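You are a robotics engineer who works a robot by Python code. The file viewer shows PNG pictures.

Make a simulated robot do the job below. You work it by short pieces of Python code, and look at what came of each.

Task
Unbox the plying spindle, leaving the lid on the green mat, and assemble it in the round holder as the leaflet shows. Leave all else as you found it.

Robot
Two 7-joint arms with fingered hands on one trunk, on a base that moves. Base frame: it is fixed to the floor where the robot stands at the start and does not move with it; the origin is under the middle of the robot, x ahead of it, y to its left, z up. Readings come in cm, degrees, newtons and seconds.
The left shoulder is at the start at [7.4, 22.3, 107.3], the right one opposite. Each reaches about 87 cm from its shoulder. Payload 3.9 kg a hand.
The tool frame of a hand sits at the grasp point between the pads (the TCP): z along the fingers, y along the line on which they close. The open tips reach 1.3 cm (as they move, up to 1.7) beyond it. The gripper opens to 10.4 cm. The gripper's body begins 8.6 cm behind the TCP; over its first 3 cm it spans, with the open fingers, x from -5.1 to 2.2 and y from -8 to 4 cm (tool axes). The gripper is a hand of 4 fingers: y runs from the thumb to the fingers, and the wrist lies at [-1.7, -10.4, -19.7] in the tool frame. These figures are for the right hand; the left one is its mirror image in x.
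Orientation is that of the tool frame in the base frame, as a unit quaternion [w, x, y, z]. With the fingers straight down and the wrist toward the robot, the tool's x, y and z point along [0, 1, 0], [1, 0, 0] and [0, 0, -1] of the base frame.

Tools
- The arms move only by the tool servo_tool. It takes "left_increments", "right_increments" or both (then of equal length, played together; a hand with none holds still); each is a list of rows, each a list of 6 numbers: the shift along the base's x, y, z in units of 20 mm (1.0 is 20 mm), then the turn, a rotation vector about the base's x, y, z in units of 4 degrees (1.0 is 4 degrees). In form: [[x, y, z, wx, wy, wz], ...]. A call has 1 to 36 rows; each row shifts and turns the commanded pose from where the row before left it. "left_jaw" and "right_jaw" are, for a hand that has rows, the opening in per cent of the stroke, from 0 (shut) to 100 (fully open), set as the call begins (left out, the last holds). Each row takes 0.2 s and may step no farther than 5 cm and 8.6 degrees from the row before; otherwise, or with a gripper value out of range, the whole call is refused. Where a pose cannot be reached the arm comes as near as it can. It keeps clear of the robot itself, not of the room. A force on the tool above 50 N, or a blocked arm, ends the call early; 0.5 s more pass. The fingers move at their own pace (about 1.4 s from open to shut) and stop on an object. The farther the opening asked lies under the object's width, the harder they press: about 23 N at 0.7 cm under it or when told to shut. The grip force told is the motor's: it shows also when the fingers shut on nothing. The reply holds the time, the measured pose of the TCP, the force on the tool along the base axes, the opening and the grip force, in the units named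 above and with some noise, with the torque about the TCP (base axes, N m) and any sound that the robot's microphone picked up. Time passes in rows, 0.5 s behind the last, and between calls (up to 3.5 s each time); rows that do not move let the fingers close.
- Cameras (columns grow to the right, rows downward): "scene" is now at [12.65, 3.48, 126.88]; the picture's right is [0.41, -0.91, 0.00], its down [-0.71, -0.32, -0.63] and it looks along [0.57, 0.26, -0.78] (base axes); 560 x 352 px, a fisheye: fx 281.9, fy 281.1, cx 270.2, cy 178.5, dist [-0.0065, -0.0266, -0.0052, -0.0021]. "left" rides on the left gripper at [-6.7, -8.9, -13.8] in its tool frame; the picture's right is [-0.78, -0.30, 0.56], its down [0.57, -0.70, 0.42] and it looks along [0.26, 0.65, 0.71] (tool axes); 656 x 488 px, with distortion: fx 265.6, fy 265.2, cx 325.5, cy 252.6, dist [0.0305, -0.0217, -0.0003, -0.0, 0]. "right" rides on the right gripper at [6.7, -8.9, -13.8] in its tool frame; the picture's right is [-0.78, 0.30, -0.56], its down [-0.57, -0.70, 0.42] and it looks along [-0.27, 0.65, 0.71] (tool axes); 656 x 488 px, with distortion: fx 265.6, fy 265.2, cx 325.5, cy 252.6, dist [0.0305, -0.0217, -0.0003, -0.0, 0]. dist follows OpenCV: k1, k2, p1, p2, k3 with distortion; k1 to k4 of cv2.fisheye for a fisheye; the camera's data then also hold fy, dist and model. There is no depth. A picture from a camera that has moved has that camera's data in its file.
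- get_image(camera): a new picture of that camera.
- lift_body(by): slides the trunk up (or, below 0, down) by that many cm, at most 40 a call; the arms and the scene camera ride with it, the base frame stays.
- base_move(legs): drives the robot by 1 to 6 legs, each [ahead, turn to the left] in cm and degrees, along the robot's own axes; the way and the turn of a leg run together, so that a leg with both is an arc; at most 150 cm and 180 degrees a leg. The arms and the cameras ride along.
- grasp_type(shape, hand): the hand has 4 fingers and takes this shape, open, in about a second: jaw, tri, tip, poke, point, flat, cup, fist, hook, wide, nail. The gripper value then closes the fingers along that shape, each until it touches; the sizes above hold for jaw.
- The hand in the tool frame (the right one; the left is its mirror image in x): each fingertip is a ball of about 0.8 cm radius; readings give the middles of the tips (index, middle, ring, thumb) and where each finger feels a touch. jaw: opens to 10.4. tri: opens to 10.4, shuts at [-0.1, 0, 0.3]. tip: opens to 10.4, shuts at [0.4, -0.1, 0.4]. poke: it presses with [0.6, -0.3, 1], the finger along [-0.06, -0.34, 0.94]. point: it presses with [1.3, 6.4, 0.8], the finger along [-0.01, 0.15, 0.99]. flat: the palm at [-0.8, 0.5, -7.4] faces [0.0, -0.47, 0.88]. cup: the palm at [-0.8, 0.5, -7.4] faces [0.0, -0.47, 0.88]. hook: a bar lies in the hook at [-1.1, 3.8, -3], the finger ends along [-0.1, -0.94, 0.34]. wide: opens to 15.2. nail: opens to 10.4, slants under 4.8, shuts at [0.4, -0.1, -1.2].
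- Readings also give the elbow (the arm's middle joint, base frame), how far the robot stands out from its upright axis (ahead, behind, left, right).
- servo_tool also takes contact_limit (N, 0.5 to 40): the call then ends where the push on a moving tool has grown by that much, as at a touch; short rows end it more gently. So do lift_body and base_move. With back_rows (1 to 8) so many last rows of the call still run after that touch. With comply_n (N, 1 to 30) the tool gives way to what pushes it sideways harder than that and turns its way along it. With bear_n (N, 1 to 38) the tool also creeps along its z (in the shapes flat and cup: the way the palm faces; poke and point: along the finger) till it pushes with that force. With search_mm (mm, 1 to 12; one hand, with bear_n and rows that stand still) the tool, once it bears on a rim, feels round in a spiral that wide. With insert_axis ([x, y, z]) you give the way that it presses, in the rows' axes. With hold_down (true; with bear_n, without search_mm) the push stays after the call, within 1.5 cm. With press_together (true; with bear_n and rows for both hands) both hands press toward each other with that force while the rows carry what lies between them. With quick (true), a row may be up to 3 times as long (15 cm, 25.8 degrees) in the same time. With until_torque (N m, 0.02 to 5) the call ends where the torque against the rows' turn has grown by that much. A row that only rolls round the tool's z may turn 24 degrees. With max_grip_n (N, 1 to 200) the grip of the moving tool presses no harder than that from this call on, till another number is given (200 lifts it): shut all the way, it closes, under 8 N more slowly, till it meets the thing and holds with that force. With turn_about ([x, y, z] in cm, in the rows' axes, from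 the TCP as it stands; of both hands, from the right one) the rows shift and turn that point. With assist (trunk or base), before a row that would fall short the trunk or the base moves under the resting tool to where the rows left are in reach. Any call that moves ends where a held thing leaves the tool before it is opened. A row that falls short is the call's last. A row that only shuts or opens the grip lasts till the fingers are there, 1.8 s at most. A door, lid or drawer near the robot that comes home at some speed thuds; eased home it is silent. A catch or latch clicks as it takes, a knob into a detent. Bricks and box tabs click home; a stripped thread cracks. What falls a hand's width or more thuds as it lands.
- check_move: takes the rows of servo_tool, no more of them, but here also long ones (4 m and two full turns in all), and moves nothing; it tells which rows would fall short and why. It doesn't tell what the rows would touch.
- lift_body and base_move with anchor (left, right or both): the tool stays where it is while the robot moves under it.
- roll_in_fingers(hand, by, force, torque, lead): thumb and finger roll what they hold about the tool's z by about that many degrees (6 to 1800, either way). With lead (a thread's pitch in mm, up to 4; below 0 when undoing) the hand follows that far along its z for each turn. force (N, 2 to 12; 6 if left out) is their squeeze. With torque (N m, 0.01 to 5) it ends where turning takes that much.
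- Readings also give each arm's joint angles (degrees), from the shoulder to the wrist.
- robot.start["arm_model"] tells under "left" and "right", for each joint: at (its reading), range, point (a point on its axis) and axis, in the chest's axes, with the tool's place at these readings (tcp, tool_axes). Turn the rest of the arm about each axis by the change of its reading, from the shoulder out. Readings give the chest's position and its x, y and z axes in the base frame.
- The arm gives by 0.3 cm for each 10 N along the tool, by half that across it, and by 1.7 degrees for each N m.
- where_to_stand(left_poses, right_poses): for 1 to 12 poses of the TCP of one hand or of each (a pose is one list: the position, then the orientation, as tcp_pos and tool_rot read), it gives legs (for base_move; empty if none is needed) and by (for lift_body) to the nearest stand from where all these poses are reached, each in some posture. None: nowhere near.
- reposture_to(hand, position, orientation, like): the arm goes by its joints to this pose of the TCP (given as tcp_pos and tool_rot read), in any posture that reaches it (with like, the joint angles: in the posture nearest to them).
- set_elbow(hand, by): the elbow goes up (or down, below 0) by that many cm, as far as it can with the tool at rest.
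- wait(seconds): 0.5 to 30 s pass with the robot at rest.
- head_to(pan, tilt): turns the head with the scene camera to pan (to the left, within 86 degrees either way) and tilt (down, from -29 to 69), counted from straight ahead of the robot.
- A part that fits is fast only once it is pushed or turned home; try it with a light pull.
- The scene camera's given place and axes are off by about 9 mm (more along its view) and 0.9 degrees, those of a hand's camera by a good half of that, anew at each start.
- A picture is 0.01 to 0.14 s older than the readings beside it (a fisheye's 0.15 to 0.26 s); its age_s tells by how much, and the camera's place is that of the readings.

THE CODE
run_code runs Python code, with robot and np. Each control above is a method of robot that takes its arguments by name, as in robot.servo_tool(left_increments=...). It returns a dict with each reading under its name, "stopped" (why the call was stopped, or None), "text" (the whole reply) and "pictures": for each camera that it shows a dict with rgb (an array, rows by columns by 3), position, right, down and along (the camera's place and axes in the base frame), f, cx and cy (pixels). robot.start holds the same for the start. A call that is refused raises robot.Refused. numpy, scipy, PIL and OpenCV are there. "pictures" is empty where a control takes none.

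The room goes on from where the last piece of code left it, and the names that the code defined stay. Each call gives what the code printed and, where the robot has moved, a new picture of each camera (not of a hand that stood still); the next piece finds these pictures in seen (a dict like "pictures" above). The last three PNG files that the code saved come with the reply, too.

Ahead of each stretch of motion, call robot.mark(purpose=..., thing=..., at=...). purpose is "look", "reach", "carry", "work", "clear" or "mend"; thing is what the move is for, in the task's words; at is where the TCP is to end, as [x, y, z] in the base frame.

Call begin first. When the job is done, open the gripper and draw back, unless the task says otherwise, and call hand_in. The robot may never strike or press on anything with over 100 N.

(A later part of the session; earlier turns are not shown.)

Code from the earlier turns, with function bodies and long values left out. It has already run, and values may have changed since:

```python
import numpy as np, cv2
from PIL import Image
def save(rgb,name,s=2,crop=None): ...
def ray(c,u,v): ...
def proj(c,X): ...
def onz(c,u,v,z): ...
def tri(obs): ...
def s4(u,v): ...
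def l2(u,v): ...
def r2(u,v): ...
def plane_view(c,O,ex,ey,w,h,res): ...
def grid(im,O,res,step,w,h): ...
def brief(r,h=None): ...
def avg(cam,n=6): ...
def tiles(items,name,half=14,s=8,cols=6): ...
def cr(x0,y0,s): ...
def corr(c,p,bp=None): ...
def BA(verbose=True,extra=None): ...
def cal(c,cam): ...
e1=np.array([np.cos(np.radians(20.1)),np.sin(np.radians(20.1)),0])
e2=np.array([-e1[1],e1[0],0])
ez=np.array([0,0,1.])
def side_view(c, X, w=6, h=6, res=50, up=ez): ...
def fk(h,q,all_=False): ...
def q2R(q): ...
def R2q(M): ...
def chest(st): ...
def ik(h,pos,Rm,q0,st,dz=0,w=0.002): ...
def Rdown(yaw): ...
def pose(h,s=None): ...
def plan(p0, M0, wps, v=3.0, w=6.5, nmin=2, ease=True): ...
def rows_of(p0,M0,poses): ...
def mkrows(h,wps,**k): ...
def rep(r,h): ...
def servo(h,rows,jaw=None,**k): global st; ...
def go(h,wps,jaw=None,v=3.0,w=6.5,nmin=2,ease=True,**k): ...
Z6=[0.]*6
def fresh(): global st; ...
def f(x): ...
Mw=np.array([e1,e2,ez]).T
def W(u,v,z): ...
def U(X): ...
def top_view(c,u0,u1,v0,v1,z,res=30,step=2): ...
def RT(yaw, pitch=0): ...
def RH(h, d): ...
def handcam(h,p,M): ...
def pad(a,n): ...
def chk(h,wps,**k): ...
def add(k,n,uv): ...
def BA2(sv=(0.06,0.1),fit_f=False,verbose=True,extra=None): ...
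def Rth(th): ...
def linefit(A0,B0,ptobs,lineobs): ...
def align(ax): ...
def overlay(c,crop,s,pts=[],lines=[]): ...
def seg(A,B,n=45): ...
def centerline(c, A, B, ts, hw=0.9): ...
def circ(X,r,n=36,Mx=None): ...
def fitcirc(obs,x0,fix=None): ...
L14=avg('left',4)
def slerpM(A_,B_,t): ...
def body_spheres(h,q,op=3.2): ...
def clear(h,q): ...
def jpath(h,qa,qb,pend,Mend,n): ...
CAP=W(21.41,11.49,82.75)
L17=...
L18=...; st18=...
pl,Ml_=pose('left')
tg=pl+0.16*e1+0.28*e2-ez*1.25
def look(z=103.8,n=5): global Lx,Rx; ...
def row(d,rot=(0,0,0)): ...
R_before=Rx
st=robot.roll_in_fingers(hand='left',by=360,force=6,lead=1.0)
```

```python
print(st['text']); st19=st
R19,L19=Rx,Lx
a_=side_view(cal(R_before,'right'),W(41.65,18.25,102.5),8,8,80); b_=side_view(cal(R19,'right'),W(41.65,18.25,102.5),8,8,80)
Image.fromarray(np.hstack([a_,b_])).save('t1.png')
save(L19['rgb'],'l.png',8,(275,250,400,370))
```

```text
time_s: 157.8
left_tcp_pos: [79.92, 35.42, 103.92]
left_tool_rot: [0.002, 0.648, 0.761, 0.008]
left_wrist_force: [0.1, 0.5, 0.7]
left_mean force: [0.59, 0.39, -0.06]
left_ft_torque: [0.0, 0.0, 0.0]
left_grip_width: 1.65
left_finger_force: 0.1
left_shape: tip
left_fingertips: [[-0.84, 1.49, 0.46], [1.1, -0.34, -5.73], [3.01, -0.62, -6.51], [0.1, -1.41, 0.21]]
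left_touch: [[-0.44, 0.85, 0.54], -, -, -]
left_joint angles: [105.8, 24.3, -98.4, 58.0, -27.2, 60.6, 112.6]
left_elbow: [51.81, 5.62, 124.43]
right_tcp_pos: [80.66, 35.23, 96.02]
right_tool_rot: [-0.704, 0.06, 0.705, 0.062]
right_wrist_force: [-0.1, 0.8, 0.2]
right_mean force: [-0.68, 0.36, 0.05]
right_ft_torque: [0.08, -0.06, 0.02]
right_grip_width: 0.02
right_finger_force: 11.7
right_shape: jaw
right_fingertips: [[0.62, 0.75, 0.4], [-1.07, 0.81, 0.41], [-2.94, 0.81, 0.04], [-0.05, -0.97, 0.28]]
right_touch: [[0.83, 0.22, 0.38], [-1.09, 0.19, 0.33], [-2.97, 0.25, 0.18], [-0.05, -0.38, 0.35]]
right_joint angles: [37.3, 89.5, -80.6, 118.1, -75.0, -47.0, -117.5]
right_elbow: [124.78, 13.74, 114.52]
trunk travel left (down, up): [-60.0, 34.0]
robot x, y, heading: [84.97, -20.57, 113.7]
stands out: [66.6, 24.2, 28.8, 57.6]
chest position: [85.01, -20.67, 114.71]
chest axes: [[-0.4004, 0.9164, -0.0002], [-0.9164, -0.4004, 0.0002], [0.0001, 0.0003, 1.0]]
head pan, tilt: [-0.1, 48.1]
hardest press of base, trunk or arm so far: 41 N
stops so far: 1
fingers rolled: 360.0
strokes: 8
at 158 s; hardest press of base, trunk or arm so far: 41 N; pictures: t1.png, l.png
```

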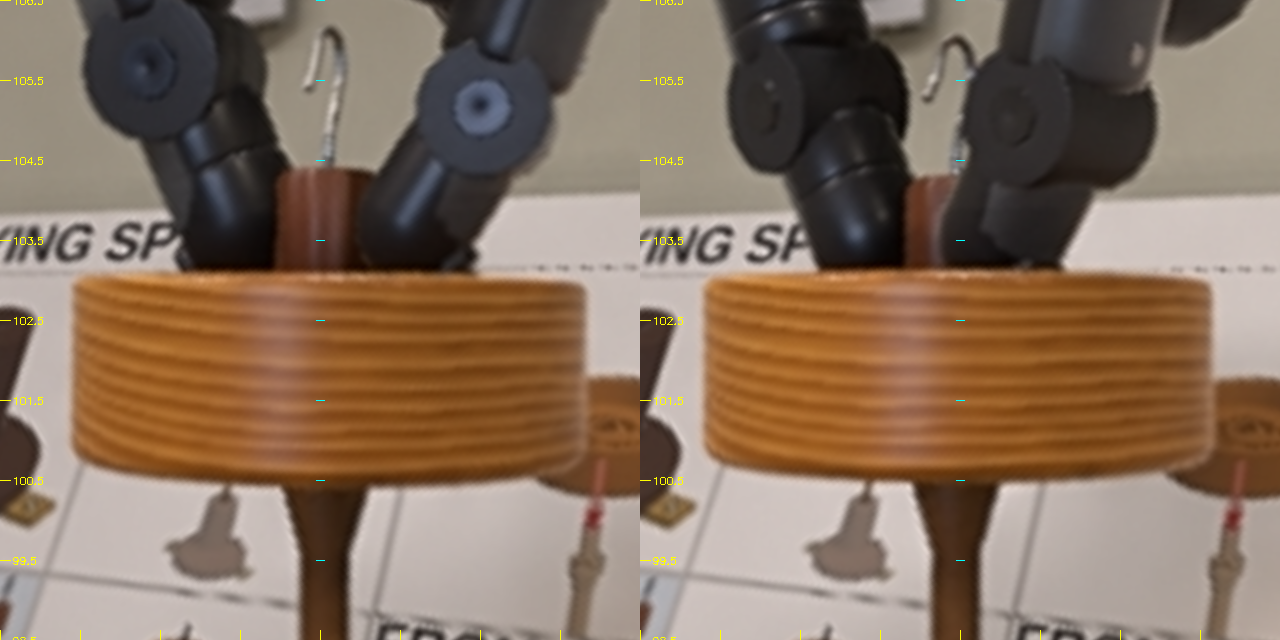

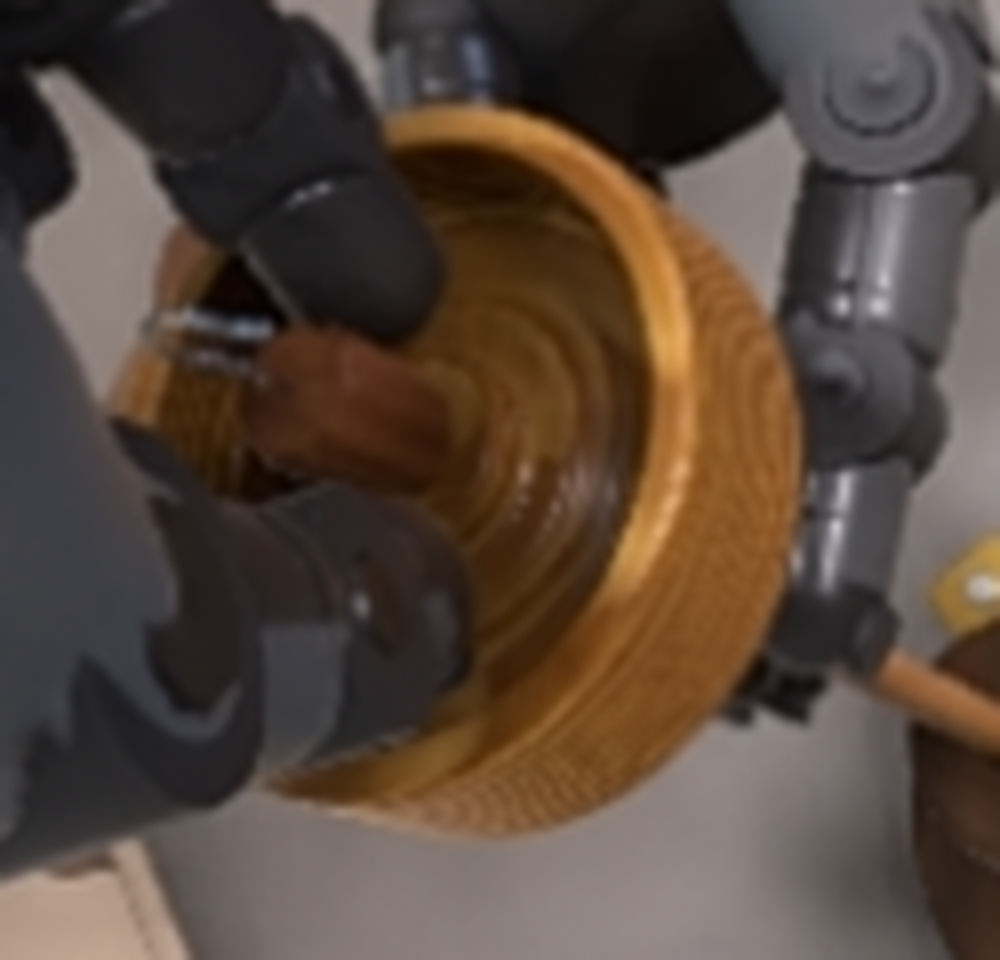

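```python
robot.mark(purpose="work",thing="the hook cap, screwed tight while the shaft is held",at=[float(x) for x in pose('left')[0]-ez*0.12])
servo('right',[Z6],jaw=0,max_grip_n=18)
st=robot.roll_in_fingers(hand='left',by=360,force=8,lead=1.2,torque=0.06); rep(st,'left'); st20=st
look(); print(U(pose('left')[0])); R20,L20=Rx,Lx
a_=side_view(cal(R19,'right'),W(41.65,18.25,102.5),8,8,80); b_=side_view(cal(R20,'right'),W(41.65,18.25,102.5),8,8,80)
Image.fromarray(np.hstack([a_,b_])).save('t.png')
```

```text
t=158.4 stopped=None pos=[80.65, 35.22, 96.02] rot=[-0.704, 0.06, 0.705, 0.062] F=[-1.4, 0.7, 1.1] T=[0.1, -0.02, 0.03] w=0.02 f=18.3
   q [37.3, 89.5, -80.6, 118.1, -75.0, -47.0, -117.5] elbow [124.78, 13.74, 114.52] tips [[0.62, 0.75, 0.4], [-1.11, 0.79, 0.3], [-2.99, 0.69, -0.03], [-0.05, -0.97, 0.28]]
   > left_mean force: [0.58, -0.37, 0.15]
   > left_touch: [[-0.47, 0.8, 0.41], -, -, -]
   > right_mean force: [-0.61, 0.8, 0.32]
   > right_touch: [[0.7, 0.2, 0.36], [-1.13, 0.17, 0.21], [-2.94, 0.18, 0.26], [0.0, -0.38, 0.3]]
   > right joints allow a turn about the tool's z of: [360.0, -140.0]
t=213.4 stopped=None pos=[79.86, 35.12, 103.77] rot=[0.006, 0.716, 0.698, 0.014] F=[2.2, 0.4, -0.6] T=[-0.01, -0.07, -0.02] w=2.14 f=0.1
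   q [103.6, 20.5, -96.4, 51.1, -26.3, 69.4, 101.7] elbow [53.23, 6.12, 123.15] tips [[-0.87, 1.6, 0.43], [1.16, -0.38, -4.76], [3.02, -0.66, -5.55], [0.03, -1.7, 0.29]]
   > left_mean force: [0.62, 0.13, 0.11]
   > left_touch: [-, -, -, [-0.44, -2.6, 0.59]]
   > right_mean force: [-0.23, 0.29, 0.5]
   > right_touch: [[0.72, 0.26, 0.31], [-1.07, 0.2, 0.33], [-3.04, 0.2, 0.2], [-0.06, -0.41, 0.3]]
   > fingers rolled: 360.0
   > strokes: 6
[ 41.19  18.39 103.77]
at 213 s; hardest press of base, trunk or arm so far: 41 N; pictures: scene, left, t1.png, t.png
```

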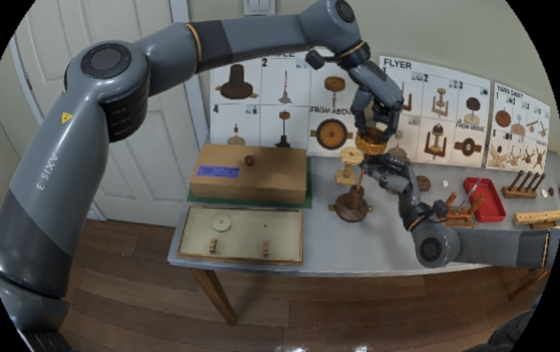

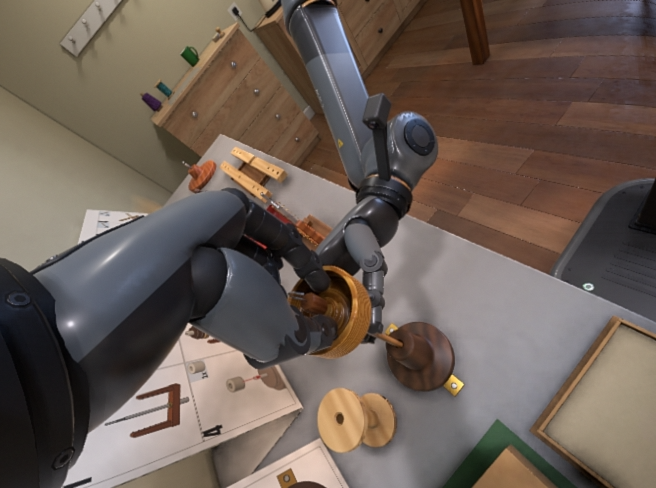

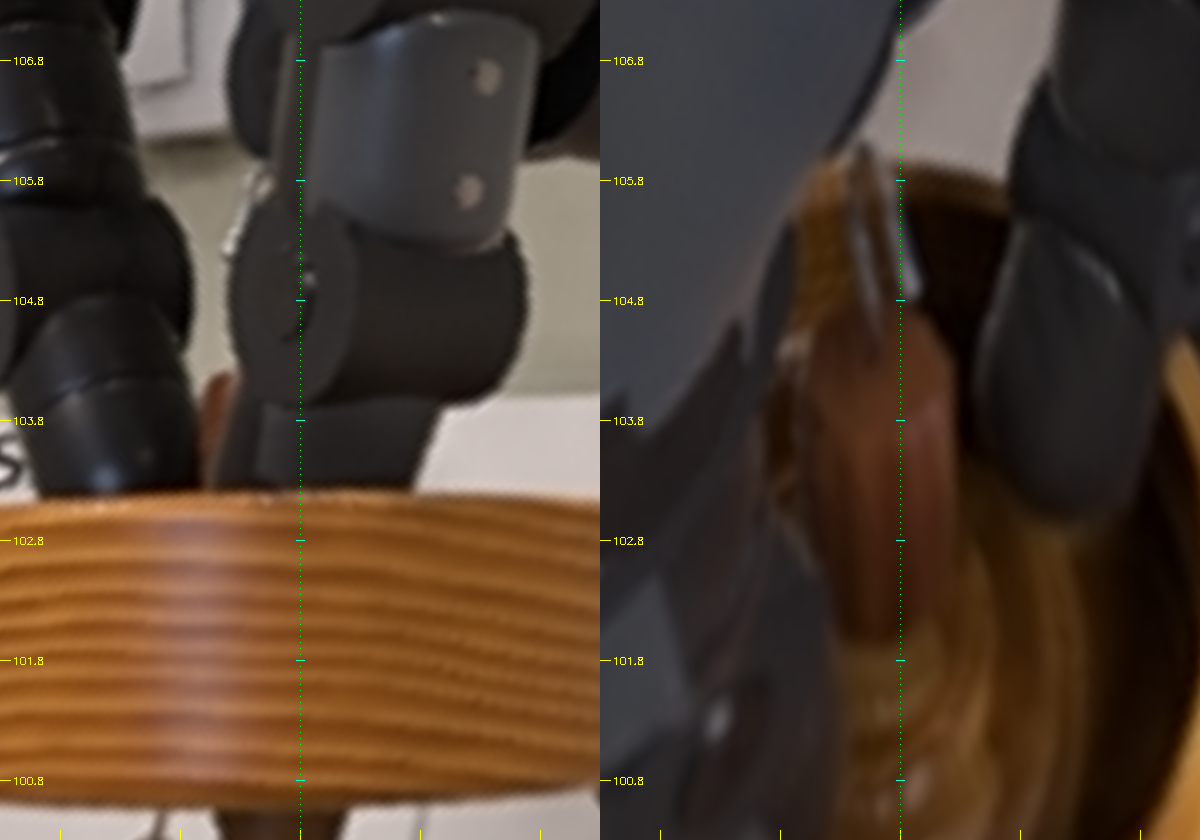

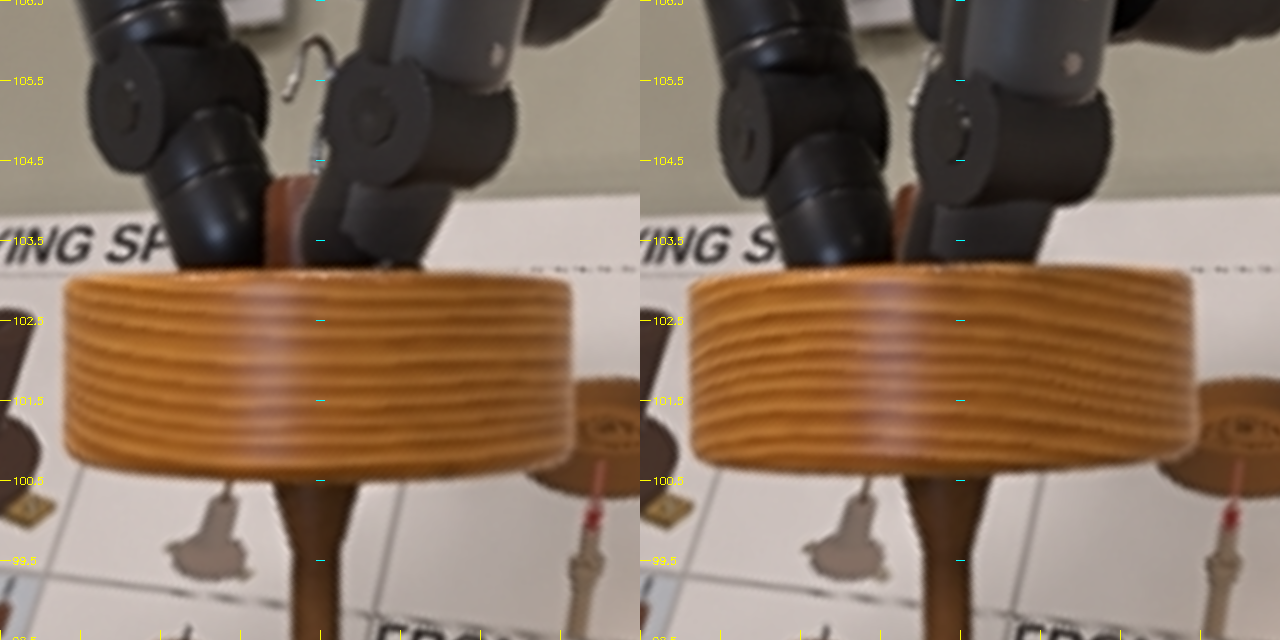

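```python
pl,Ml_=pose('left'); cl=cal(L20,'left'); crr=cal(R20,'right')
save(L20['rgb'],'l.png',8,(275,250,400,370))
# whorl rim circle and cap top in tool-plane views
ims=[]
for Lq,sq,zc in ((L18,st18,-0.14),(L20,st20,-0.27)):
    p_,M_=pose('left',sq); c=cal(Lq,'left')
    im=plane_view(c,p_+M_@np.array([3.5,3.5,zc]),-M_[:,0],-M_[:,1],7,7,80).copy()
    for gx in range(-3,4):
        for gy in range(-3,4): cv2.circle(im,(int((3.5-gx)*80),int((3.5-gy)*80)),2 if (gx or gy) else 4,(0,255,255),-1)
    ims.append(im)
Image.fromarray(np.hstack(ims)).save('t.png')
```

```text
at 213 s; hardest press of base, trunk or arm so far: 41 N; pictures: l.png, t.png
```

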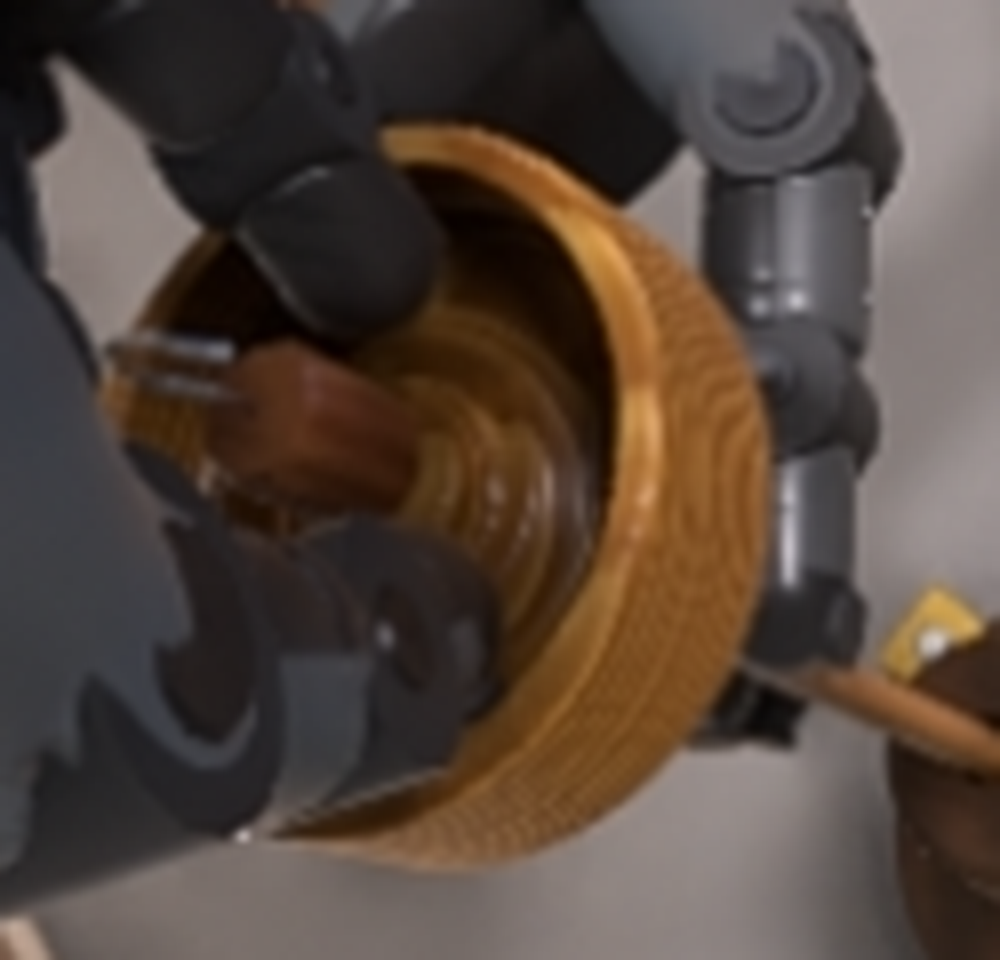

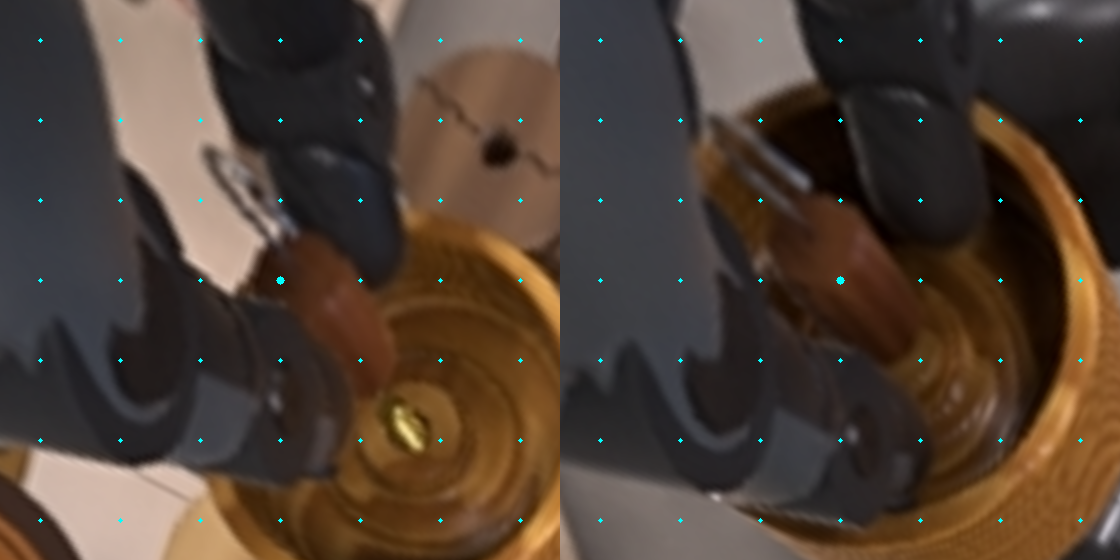

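```python
st=st20
pl,Ml_=pose('left')
capT=np.array([-0.37,-0.15,0]); AX=pl+Ml_@np.array([0.16,0.31,0]); AX[2]=103.85; print(U(AX))
def about(psi,dz=0): M_=RT(psi); return (AX+ez*dz-M_@capT,M_)
ps=[about(-21.5)]+[about(a_) for a_ in np.linspace(-21.5,35,10)[1:]]
rows=rows_of(pl,Ml_,ps); rows=[rows[0],Z6]+rows[1:]
t=robot.check_move(left_increments=rows)['text']; print(t)
if t.startswith('every row'):
    robot.mark(purpose="work",thing="the hook cap, a new grip to tighten it",at=[float(x) for x in ps[-1][0]])
    servo('left',rows,jaw=16,contact_limit=5); st21=st
    look(); R21,L21=Rx,Lx; print(U(pose('left')[0]))
    def toolview(Lq,sq,zc):
        p_,M_=pose('left',sq); c=cal(Lq,'left')
        im=plane_view(c,p_+M_@np.array([3.5,3.5,zc]),-M_[:,0],-M_[:,1],7,7,80).copy()
        for gx in range(-3,4):
            for gy in range(-3,4): cv2.circle(im,(int((3.5-gx)*80),int((3.5-gy)*80)),2 if (gx or gy) else 4,(0,255,255),-1)
        return im
    Image.fromarray(np.hstack([toolview(L21,st21,pose('left')[0][2]-104.04),side_view(cal(R21,'right'),W(41.65,18.25,103),8,7,80)])).save('t.png')
```

```text
[ 41.53  18.42 103.85]
every row is in reach
left fingertips at the last pose, as now bent (base frame): [[81.6, 36.4, 103.4], [78.9, 35.9, 108.6], [77.1, 36.7, 109.4], [79.0, 34.2, 103.5]]
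t=216.2 stopped=None pos=[80.06, 35.68, 103.84] rot=[0.001, 0.303, 0.953, 0.002] F=[-0.1, -0.2, -0.1] T=[0.01, 0.02, 0.02] w=1.42 f=0.4
   q [125.8, 29.8, -117.9, 79.7, -32.8, 30.0, 167.3] elbow [53.27, 1.2, 133.76] tips [[-0.76, 1.2, 0.42], [1.16, -0.38, -4.76], [3.02, -0.66, -5.55], [-0.11, -1.42, 0.34]]
   > left_touch: [-, -, -, [-0.11, -0.67, 0.31]]
   > right_touch: [[0.73, 0.35, 0.3], [-1.1, 0.2, 0.26], [-2.93, 0.18, 0.2], [-0.01, -0.39, 0.34]]
   > left joints allow a turn about the tool's z of: [70.0, -20.0]
[ 41.57  18.84 103.84]
at 216 s; hardest press of base, trunk or arm so far: 41 N; pictures: scene, left, t1.png, t.png
```

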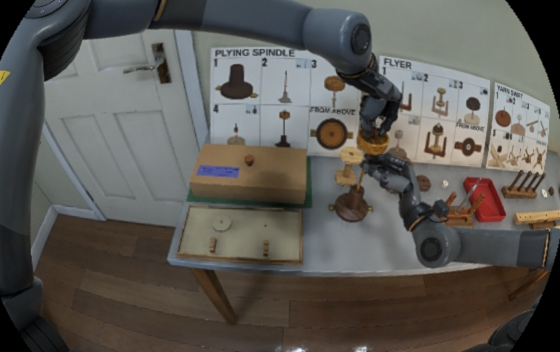

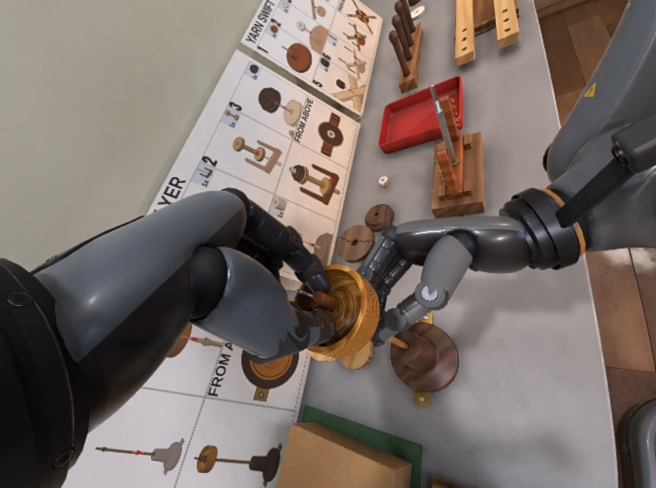

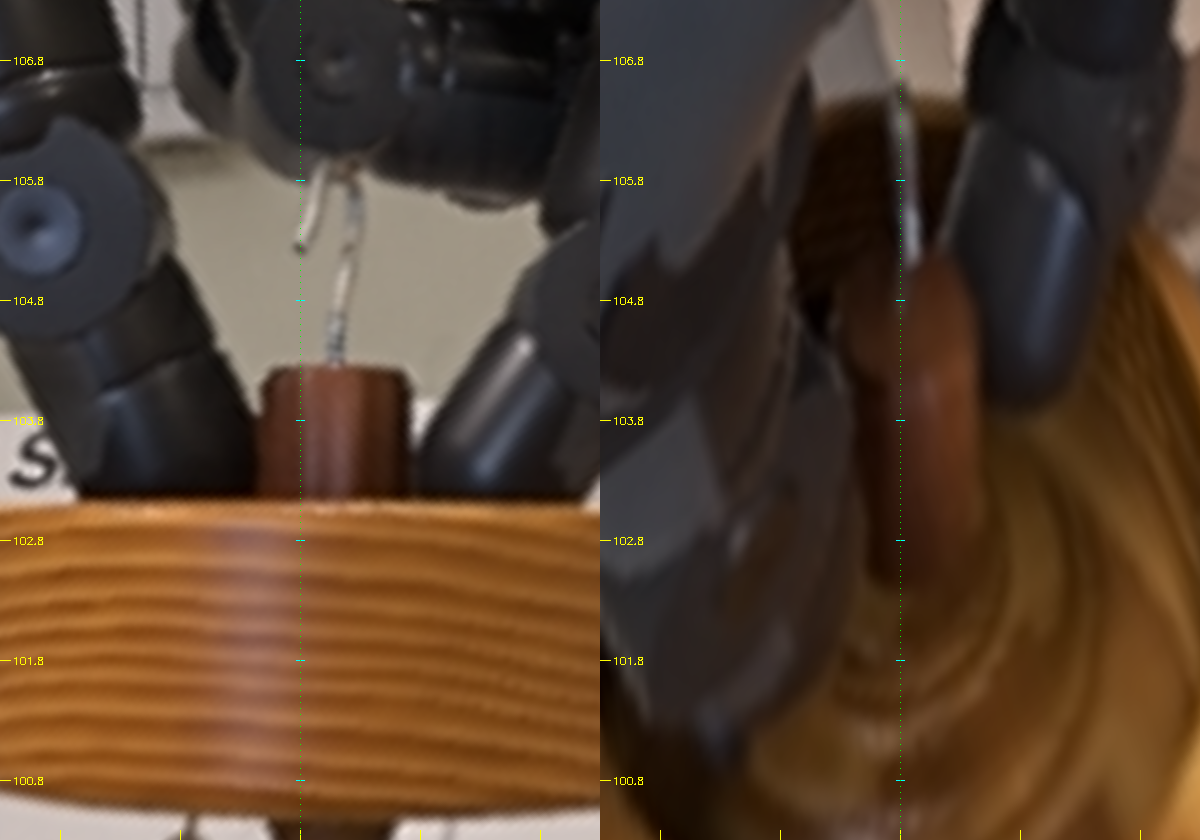

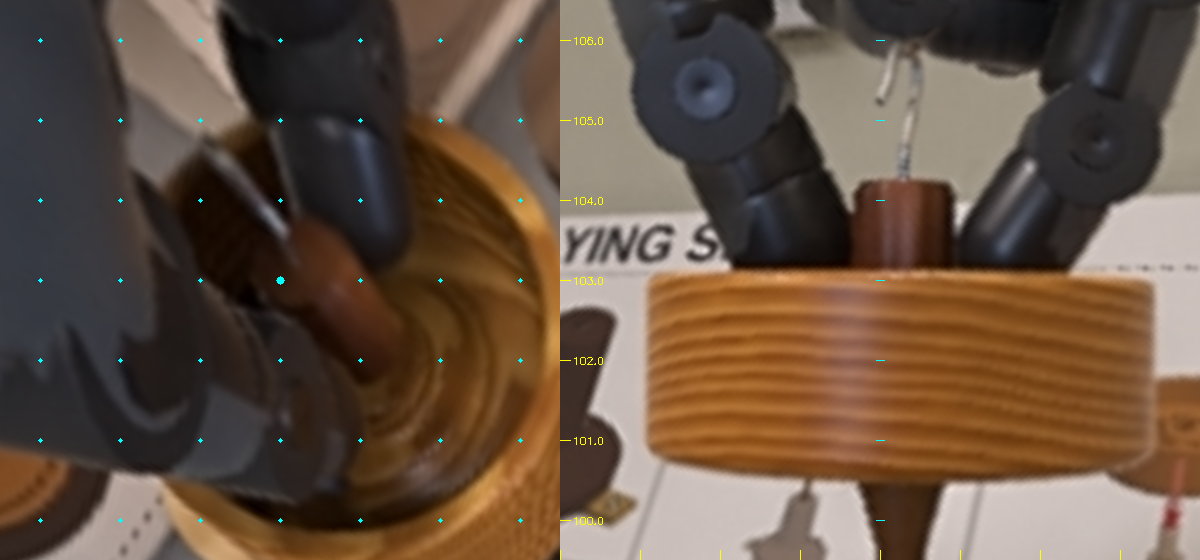

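```python
pl,Ml_=pose('left')
robot.mark(purpose="work",thing="the hook cap, screwed tight while the shaft is held",at=[float(x) for x in pl])
servo('left',[Z6],jaw=0,max_grip_n=14)
tc=np.array([t for t in st['left_touch'] if isinstance(t,(list,tuple)) and len(t)==3],float); print(tc)
R22=avg('right',4)
pl,Ml_=pose('left'); cc_=tc.mean(0); cc_[2]=0
servo('left',[row([0,0,-0.001],(0,0,-4))]*15,turn_about=[float(x) for x in Ml_@cc_],until_torque=0.08); st23=st
R23=avg('right',4); L23=avg('left',3)
Image.fromarray(np.hstack([side_view(cal(c,'right'),W(41.65,18.25,102),8,10,80) for c in (R22,R23)])).save('t.png')
```

```text
t=216.9 stopped=None pos=[80.03, 35.67, 103.83] rot=[0.002, 0.299, 0.954, 0.002] F=[0.1, -1.0, 0.3] T=[0.02, -0.01, 0.02] w=1.29 f=6.4
   q [126.1, 29.7, -118.2, 79.9, -32.9, 29.7, 168.0] elbow [53.27, 1.35, 133.98] tips [[-0.88, 1.18, 0.4], [1.13, -0.39, -5.18], [2.99, -0.61, -5.95], [-0.03, -1.23, 0.23]]
   > left_mean force: [0.06, -0.24, -0.07]
   > left_touch: [[-0.65, 0.55, 0.42], -, -, [-0.3, -0.68, 0.23]]
   > right_mean force: [1.0, 0.8, 0.5]
   > right_touch: [[0.81, 0.31, 0.4], [-1.02, 0.18, 0.24], [-2.98, 0.14, 0.13], [0.01, -0.38, 0.34]]
   > left joints allow a turn about the tool's z of: [70.0, -20.0]
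[[-0.65  0.55  0.42]
 [-0.3  -0.68  0.23]]
t=220.4 stopped=None pos=[80.38, 35.6, 103.7] rot=[0.002, 0.738, 0.675, 0.004] F=[-1.7, 0.7, 0.9] T=[0.01, 0.0, 0.03] w=1.22 f=6.5
   q [104.7, 15.7, -98.4, 43.7, -24.0, 74.4, 98.1] elbow [55.18, 6.66, 122.48] tips [[-0.83, 1.14, 0.32], [1.1, -0.36, -5.68], [3.01, -0.55, -6.5], [0.02, -1.36, 0.22]]
   > left_touch: [[-0.64, 0.64, 0.25], -, -, [-0.17, -0.6, 0.17]]
   > right_touch: [[0.66, 0.19, 0.37], [-1.13, 0.2, 0.25], [-2.97, 0.22, 0.23], [0.07, -0.36, 0.38]]
   > left joints allow a turn about the tool's z of: [10.0, -80.0]
at 220 s; hardest press of base, trunk or arm so far: 41 N; pictures: scene, left, t.png
```

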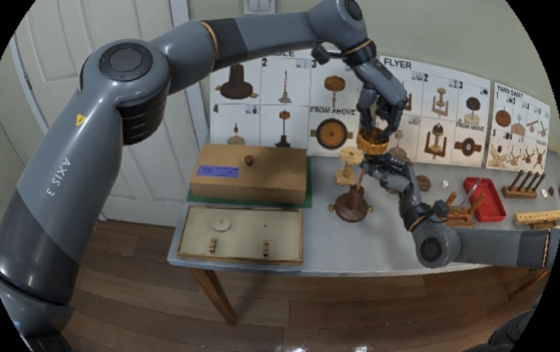

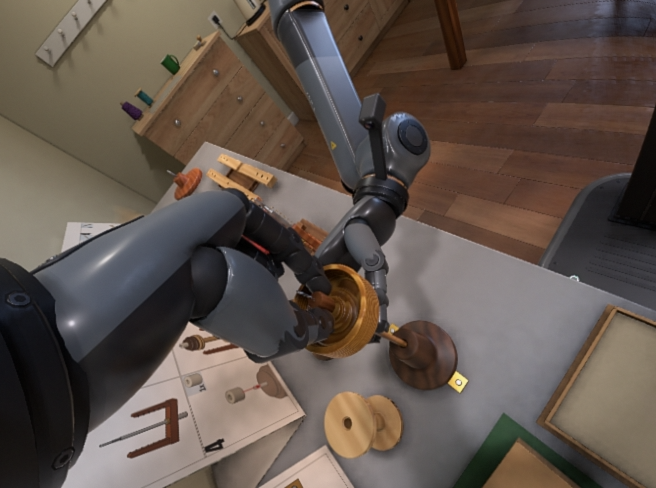

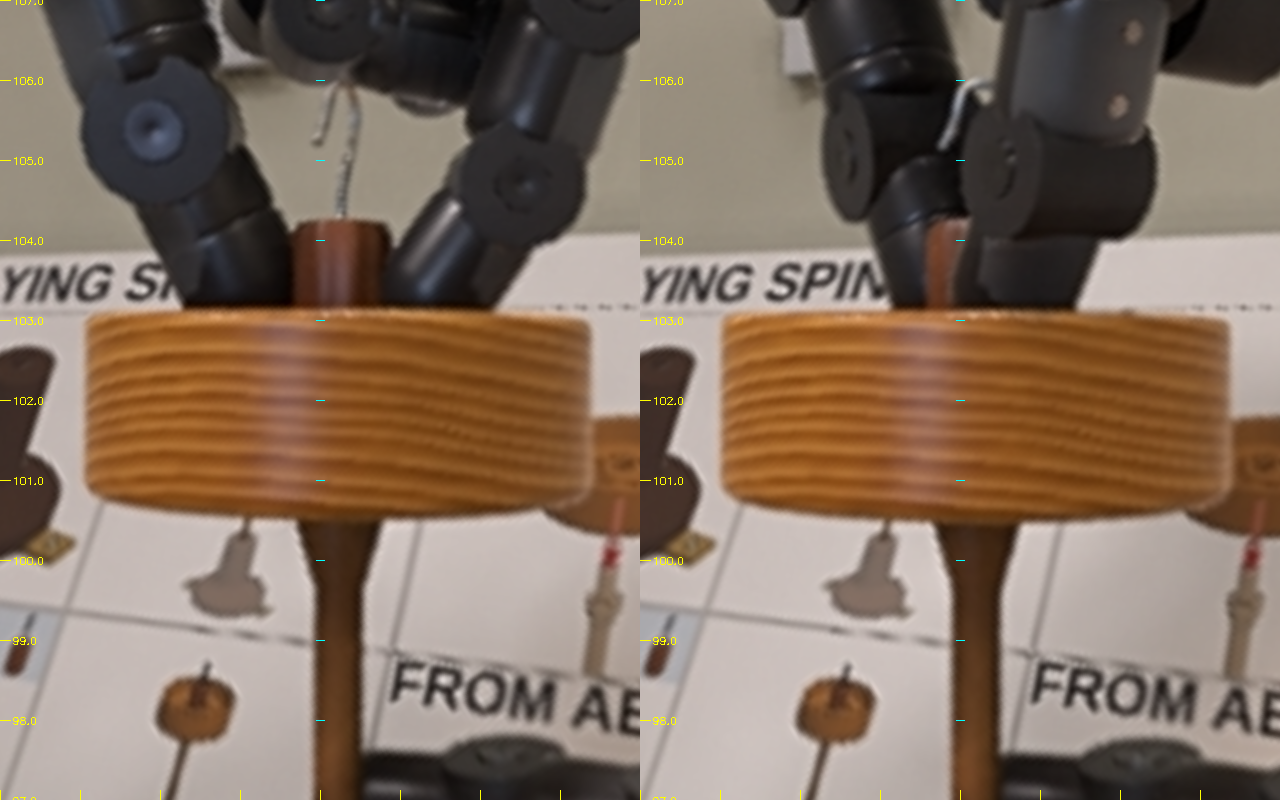

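```python
ims=[]
for Lq in (L18,L21,L23):
    a=Lq['rgb'][275:335,290:350]; ims.append(np.array(Image.fromarray(a).resize((420,420),Image.BICUBIC)))
Image.fromarray(np.hstack(ims)).save('l.png')
ims=[side_view(cal(c,'right'),W(41.8,18.3,104.5),2.6,4,160) for c in (R_before,R22,R23)]
Image.fromarray(np.hstack(ims)).save('t.png')
```

```text
at 220 s; hardest press of base, trunk or arm so far: 41 N; pictures: l.png, t.png
```

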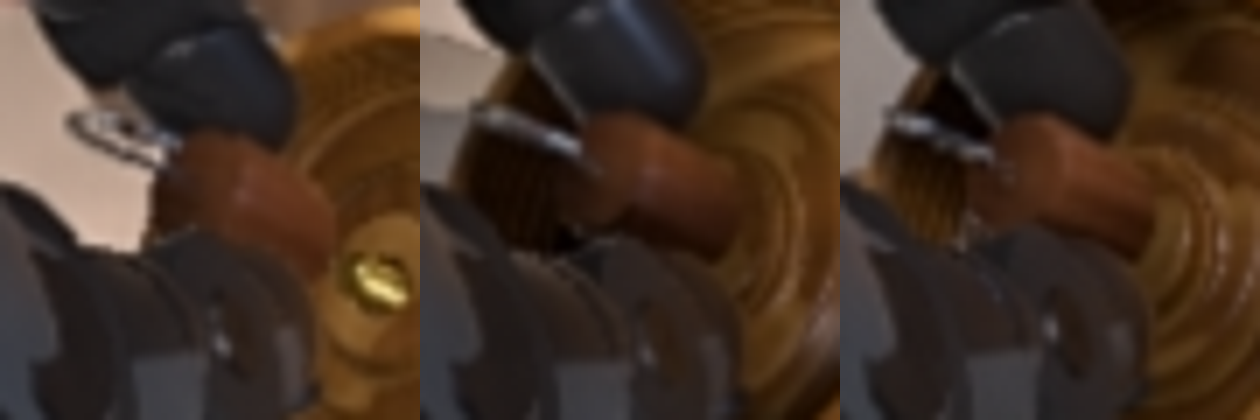

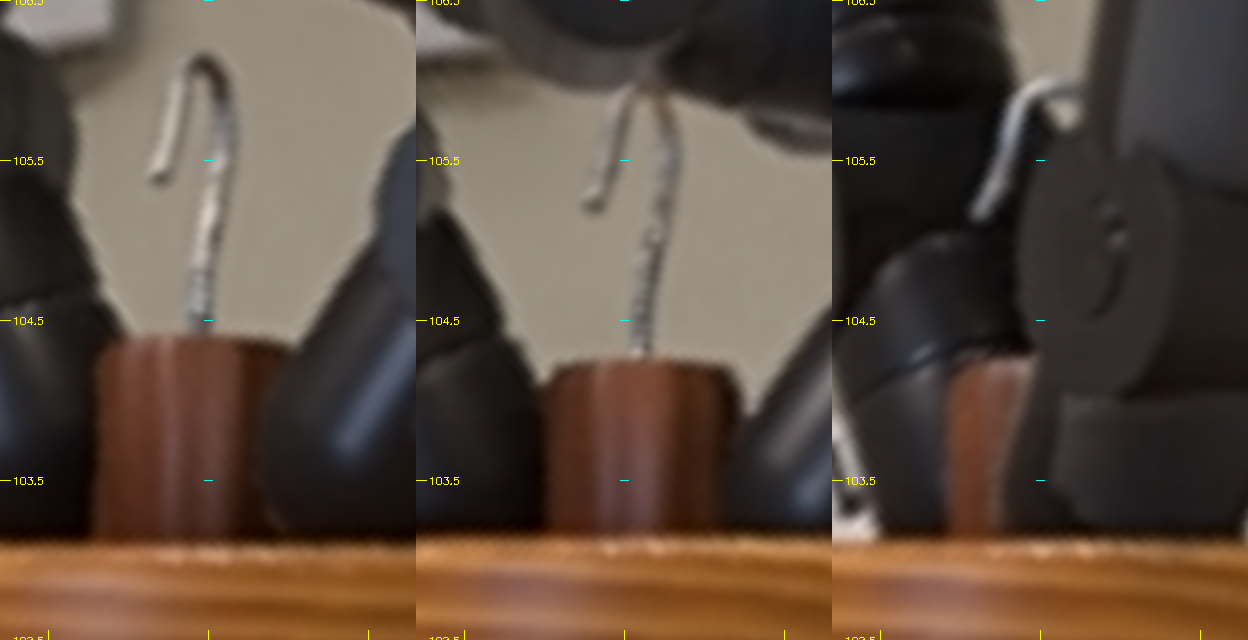

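```python
ims=[]
for Lq,X in ((L14,W(41.6,18.3,102.5)),(L21,W(41.8,18.6,102.5)),(L23,W(41.85,18.5,102.5)),(L17,CAP-ez*1.7),(L18,W(41.65,18.25,104.75))):
    im=side_view(cal(Lq,'left'),X-ez*0.5,2.4,8,105); ims.append(im)
Image.fromarray(np.hstack(ims)).save('t.png')
```

```text
at 220 s; hardest press of base, trunk or arm so far: 41 N; pictures: t.png
```

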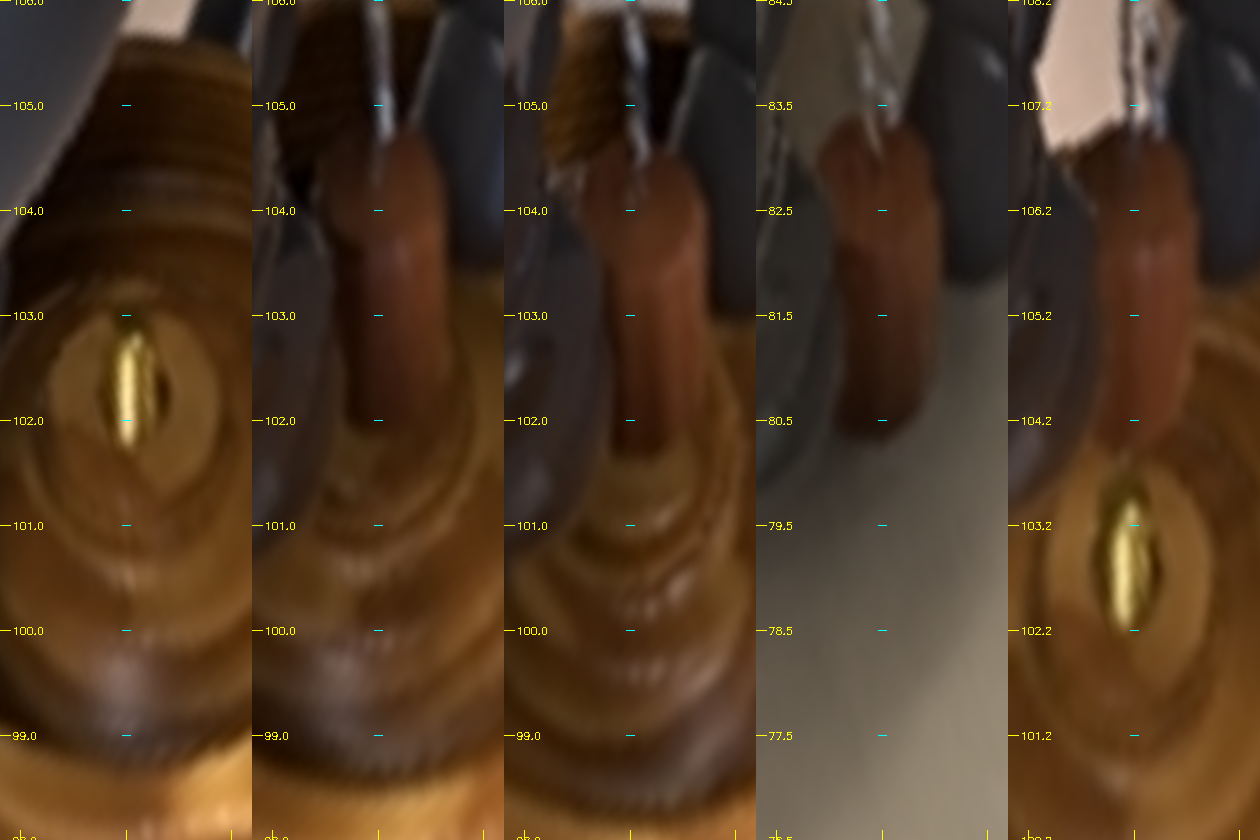

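```python
import io,contextlib
st=st23
AX=W(41.72,18.36,103.85); capT=np.array([-0.40,-0.08,0])
def stroke_rows(a0,a1,dz0,dz1,step=8):
    n=int(np.ceil(abs(a1-a0)/step)); ps=[about(a0+(a1-a0)*k/n,dz0+(dz1-dz0)*k/n) for k in range(1,n+1)]
    return rows_of(*pose('left'),ps)
def psi_now(): y=Mw.T@pose('left')[1][:,1]; return np.degrees(np.arctan2(y[1],y[0]))
def quiet(h,rows,**k):
    with contextlib.redirect_stdout(io.StringIO()): servo(h,rows,**k)
    extra=[l for l in st['text'].split('\n') if any(w in l for w in ('sound','heard','short','leant','crack','click'))]
    print(f"  t={st['time_s']} psi={psi_now():.0f} stop={st['stopped']} pos={U(st['left_tcp_pos'])} F={st['left_wrist_force']} Tz={st['left_ft_torque'][2]} RTz={st['right_ft_torque'][2]} w={st['left_grip_width']} f={st['left_finger_force']} rw={st['right_grip_width']}",extra)
shots=[]
def shot():
    c=avg('right',4); shots.append(c); return c
def heights(c):
    im=plane_view(cal(c,'right'),W(41.8,18.3,105)-(0.89*e1+0.46*e2)*1.5,0.89*e1+0.46*e2,-ez,3,3,100).astype(float)
    return im
P0,P1=46,-28
dz=0.0
rows=[Z6]+stroke_rows(psi_now(),P0,0,0)
print(robot.check_move(left_increments=rows)['text'][:200])
robot.mark(purpose="work",thing="the hook cap, screwed tight while the shaft is held",at=[float(x) for x in about(P1)[0]])
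quiet('left',rows,jaw=17); shot()
for k in range(5):
    quiet('left',[Z6]+stroke_rows(psi_now(),P1,dz,dz-0.015),jaw=0,max_grip_n=10,until_torque=0.04); dz-=0.015
    if st['stopped']: shot(); break
    if k==4: shot(); break
    quiet('left',[Z6]+stroke_rows(psi_now(),P0,dz,dz),jaw=17); shot()
    if st['stopped']: break
Image.fromarray(np.vstack([np.hstack([side_view(cal(c,'right'),W(41.8,18.3,103.4),6.6,6,64) for c in (shots+[shots[-1]]*6)[i:i+3]]) for i in (0,3)])).save('t.png')
```

```text
every row is in reach
left fingertips at the last pose, as now bent (base frame): [[81.3, 36.3, 103.6], [79.0, 35.8, 109.6], [77.1, 36.4, 110.4], [79.6, 34.4, 103.8]]
  t=223.6 psi=46 stop=None pos=[ 41.58  18.79 103.9 ] F=[0.2, -1.2, -0.2] Tz=-0.01 RTz=0.01 w=1.58 f=0.2 rw=0.0 []
  t=226.8 psi=-28 stop=None pos=[ 41.92  18.51 103.8 ] F=[0.8, -3.2, 0.6] Tz=0.03 RTz=0.02 w=0.63 f=9.7 rw=0.0 []
  t=230.3 psi=46 stop=None pos=[ 41.5   18.97 103.86] F=[-0.4, 0.5, -0.8] Tz=-0.01 RTz=0.0 w=1.71 f=0.1 rw=0.0 []
  t=233.5 psi=-28 stop=None pos=[ 41.94  18.64 103.8 ] F=[-0.8, 0.9, -0.7] Tz=-0.01 RTz=-0.01 w=0.79 f=9.7 rw=0.0 []
  t=237.0 psi=46 stop=None pos=[ 41.58  18.68 103.91] F=[0.2, 0.8, 0.1] Tz=0.0 RTz=0.01 w=1.81 f=0.2 rw=0.0 []
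  t=240.3 psi=-28 stop=None pos=[ 42.01  18.63 103.83] F=[-1.2, -2.8, 1.2] Tz=0.02 RTz=-0.03 w=0.72 f=9.7 rw=0.03 []
  t=243.9 psi=46 stop=None pos=[ 41.43  18.83 103.72] F=[-0.1, -0.2, -0.2] Tz=0.01 RTz=-0.02 w=1.67 f=0.0 rw=0.03 []
  t=247.0 psi=-28 stop=None pos=[ 41.98  18.53 103.81] F=[-1.6, -0.5, -0.1] Tz=0.01 RTz=0.0 w=0.74 f=4.9 rw=0.05 []
  t=250.5 psi=46 stop=None pos=[ 41.56  18.68 103.9 ] F=[-0.3, 0.1, -0.4] Tz=-0.01 RTz=0.0 w=1.94 f=0.0 rw=0.05 []
  t=253.8 psi=-28 stop=None pos=[ 41.91  18.65 103.81] F=[-0.4, -0.8, 2.6] Tz=-0.01 RTz=-0.01 w=0.83 f=10.3 rw=0.05 []
at 254 s; hardest press of base, trunk or arm so far: 41 N; pictures: scene, left, t.png
```

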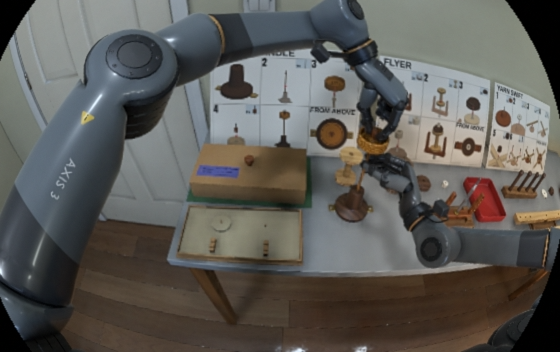

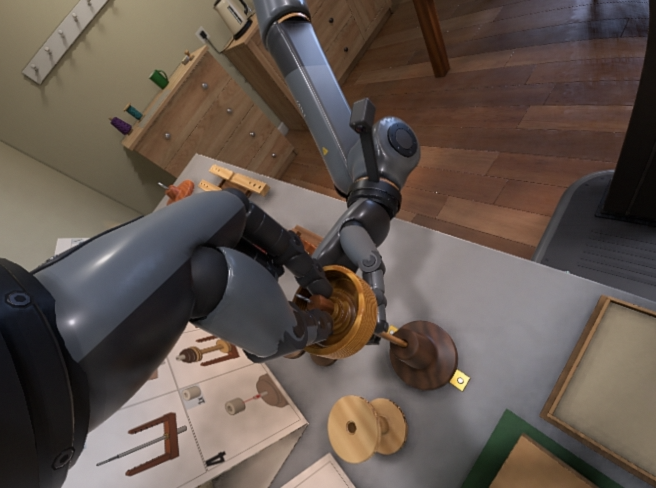

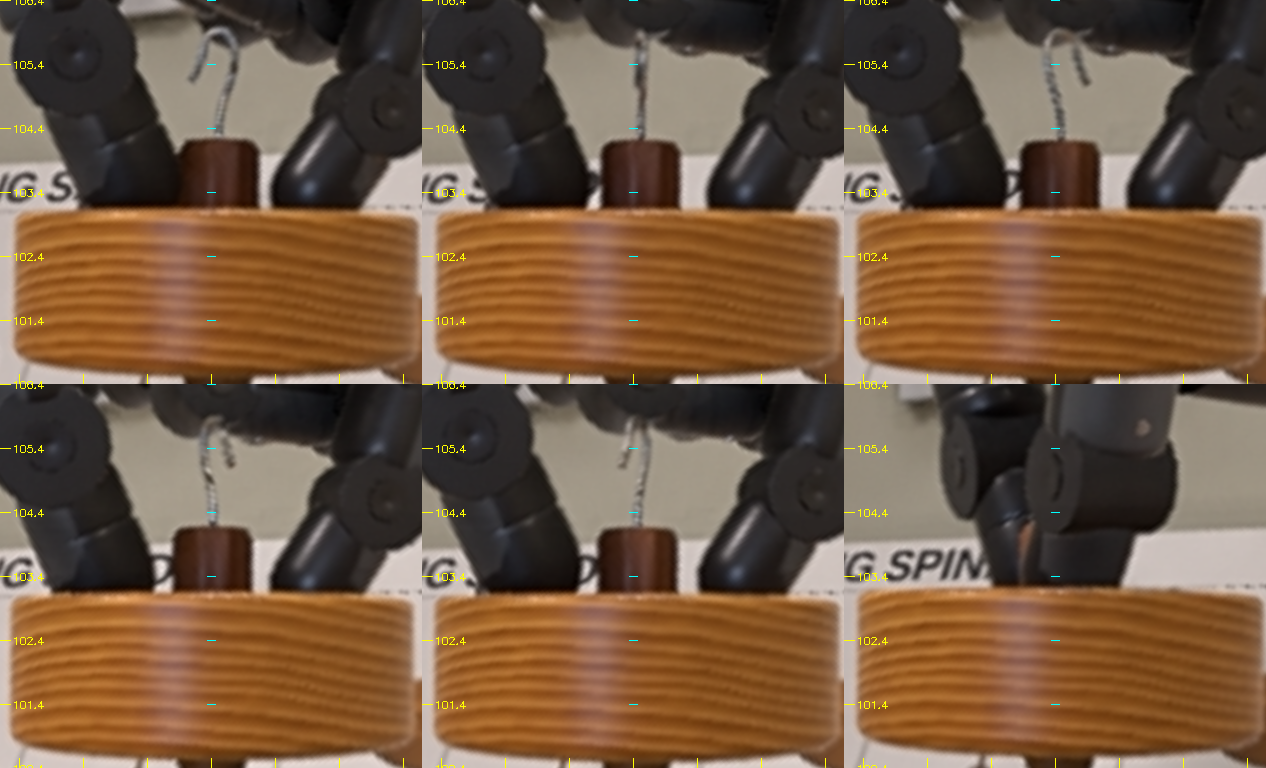

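```python
def capheight(c):
    n_=0.89*e1+0.46*e2
    im=plane_view(cal(c,'right'),W(41.8,18.3,105)-n_*1.5,n_,-ez,3,3,100).astype(float)
    return im
shots0=shots; shots=[]
robot.mark(purpose="work",thing="the hook cap, screwed tight while the shaft is held",at=[float(x) for x in about(P1,dz)[0]])
for k in range(3):
    quiet('left',[Z6]+stroke_rows(psi_now(),P0,dz,dz),jaw=17); shot()
    if st['stopped']: break
    quiet('left',[Z6]+stroke_rows(psi_now(),P1,dz,dz-0.02),jaw=0,max_grip_n=10,until_torque=0.04); dz-=0.02; shot()
    if st['stopped']: break
def sheet(shots):
    sh=(shots+[shots[-1]]*6)[:6]
    Image.fromarray(np.vstack([np.hstack([side_view(cal(c,'right'),W(41.8,18.3,102.9),6.6,7,64) for c in sh[i::2]]) for i in (0,1)])).save('t.png')
sheet(shots)
```

```text
t=257.3 psi=46 stop=None pos=[ 41.53  18.73 103.75] F=[-0.4, 0.2, 0.6] Tz=0.03 RTz=0.01 w=1.81 f=0.0 rw=0.05 []
  t=260.7 psi=-28 stop=None pos=[ 41.95  18.76 103.62] F=[-0.1, 0.0, 0.6] Tz=-0.02 RTz=-0.02 w=0.9 f=9.9 rw=0.05 []
  t=264.3 psi=46 stop=None pos=[ 41.39  18.49 103.86] F=[0.5, 0.5, 0.0] Tz=-0.04 RTz=-0.02 w=1.86 f=0.0 rw=0.05 []
  t=267.5 psi=-28 stop=None pos=[ 42.03  18.83 103.79] F=[-1.7, -4.2, 0.8] Tz=0.0 RTz=-0.03 w=1.01 f=10.5 rw=0.0 []
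  t=270.7 psi=46 stop=None pos=[ 41.64  18.68 103.7 ] F=[0.5, -0.5, -0.3] Tz=0.03 RTz=-0.01 w=1.91 f=0.2 rw=0.0 []
  t=273.7 psi=-28 stop=None pos=[ 42.01  18.55 103.72] F=[0.1, -2.5, 0.4] Tz=0.03 RTz=-0.01 w=0.72 f=9.6 rw=0.0 []
at 274 s; hardest press of base, trunk or arm so far: 41 N; pictures: scene, t.png
```

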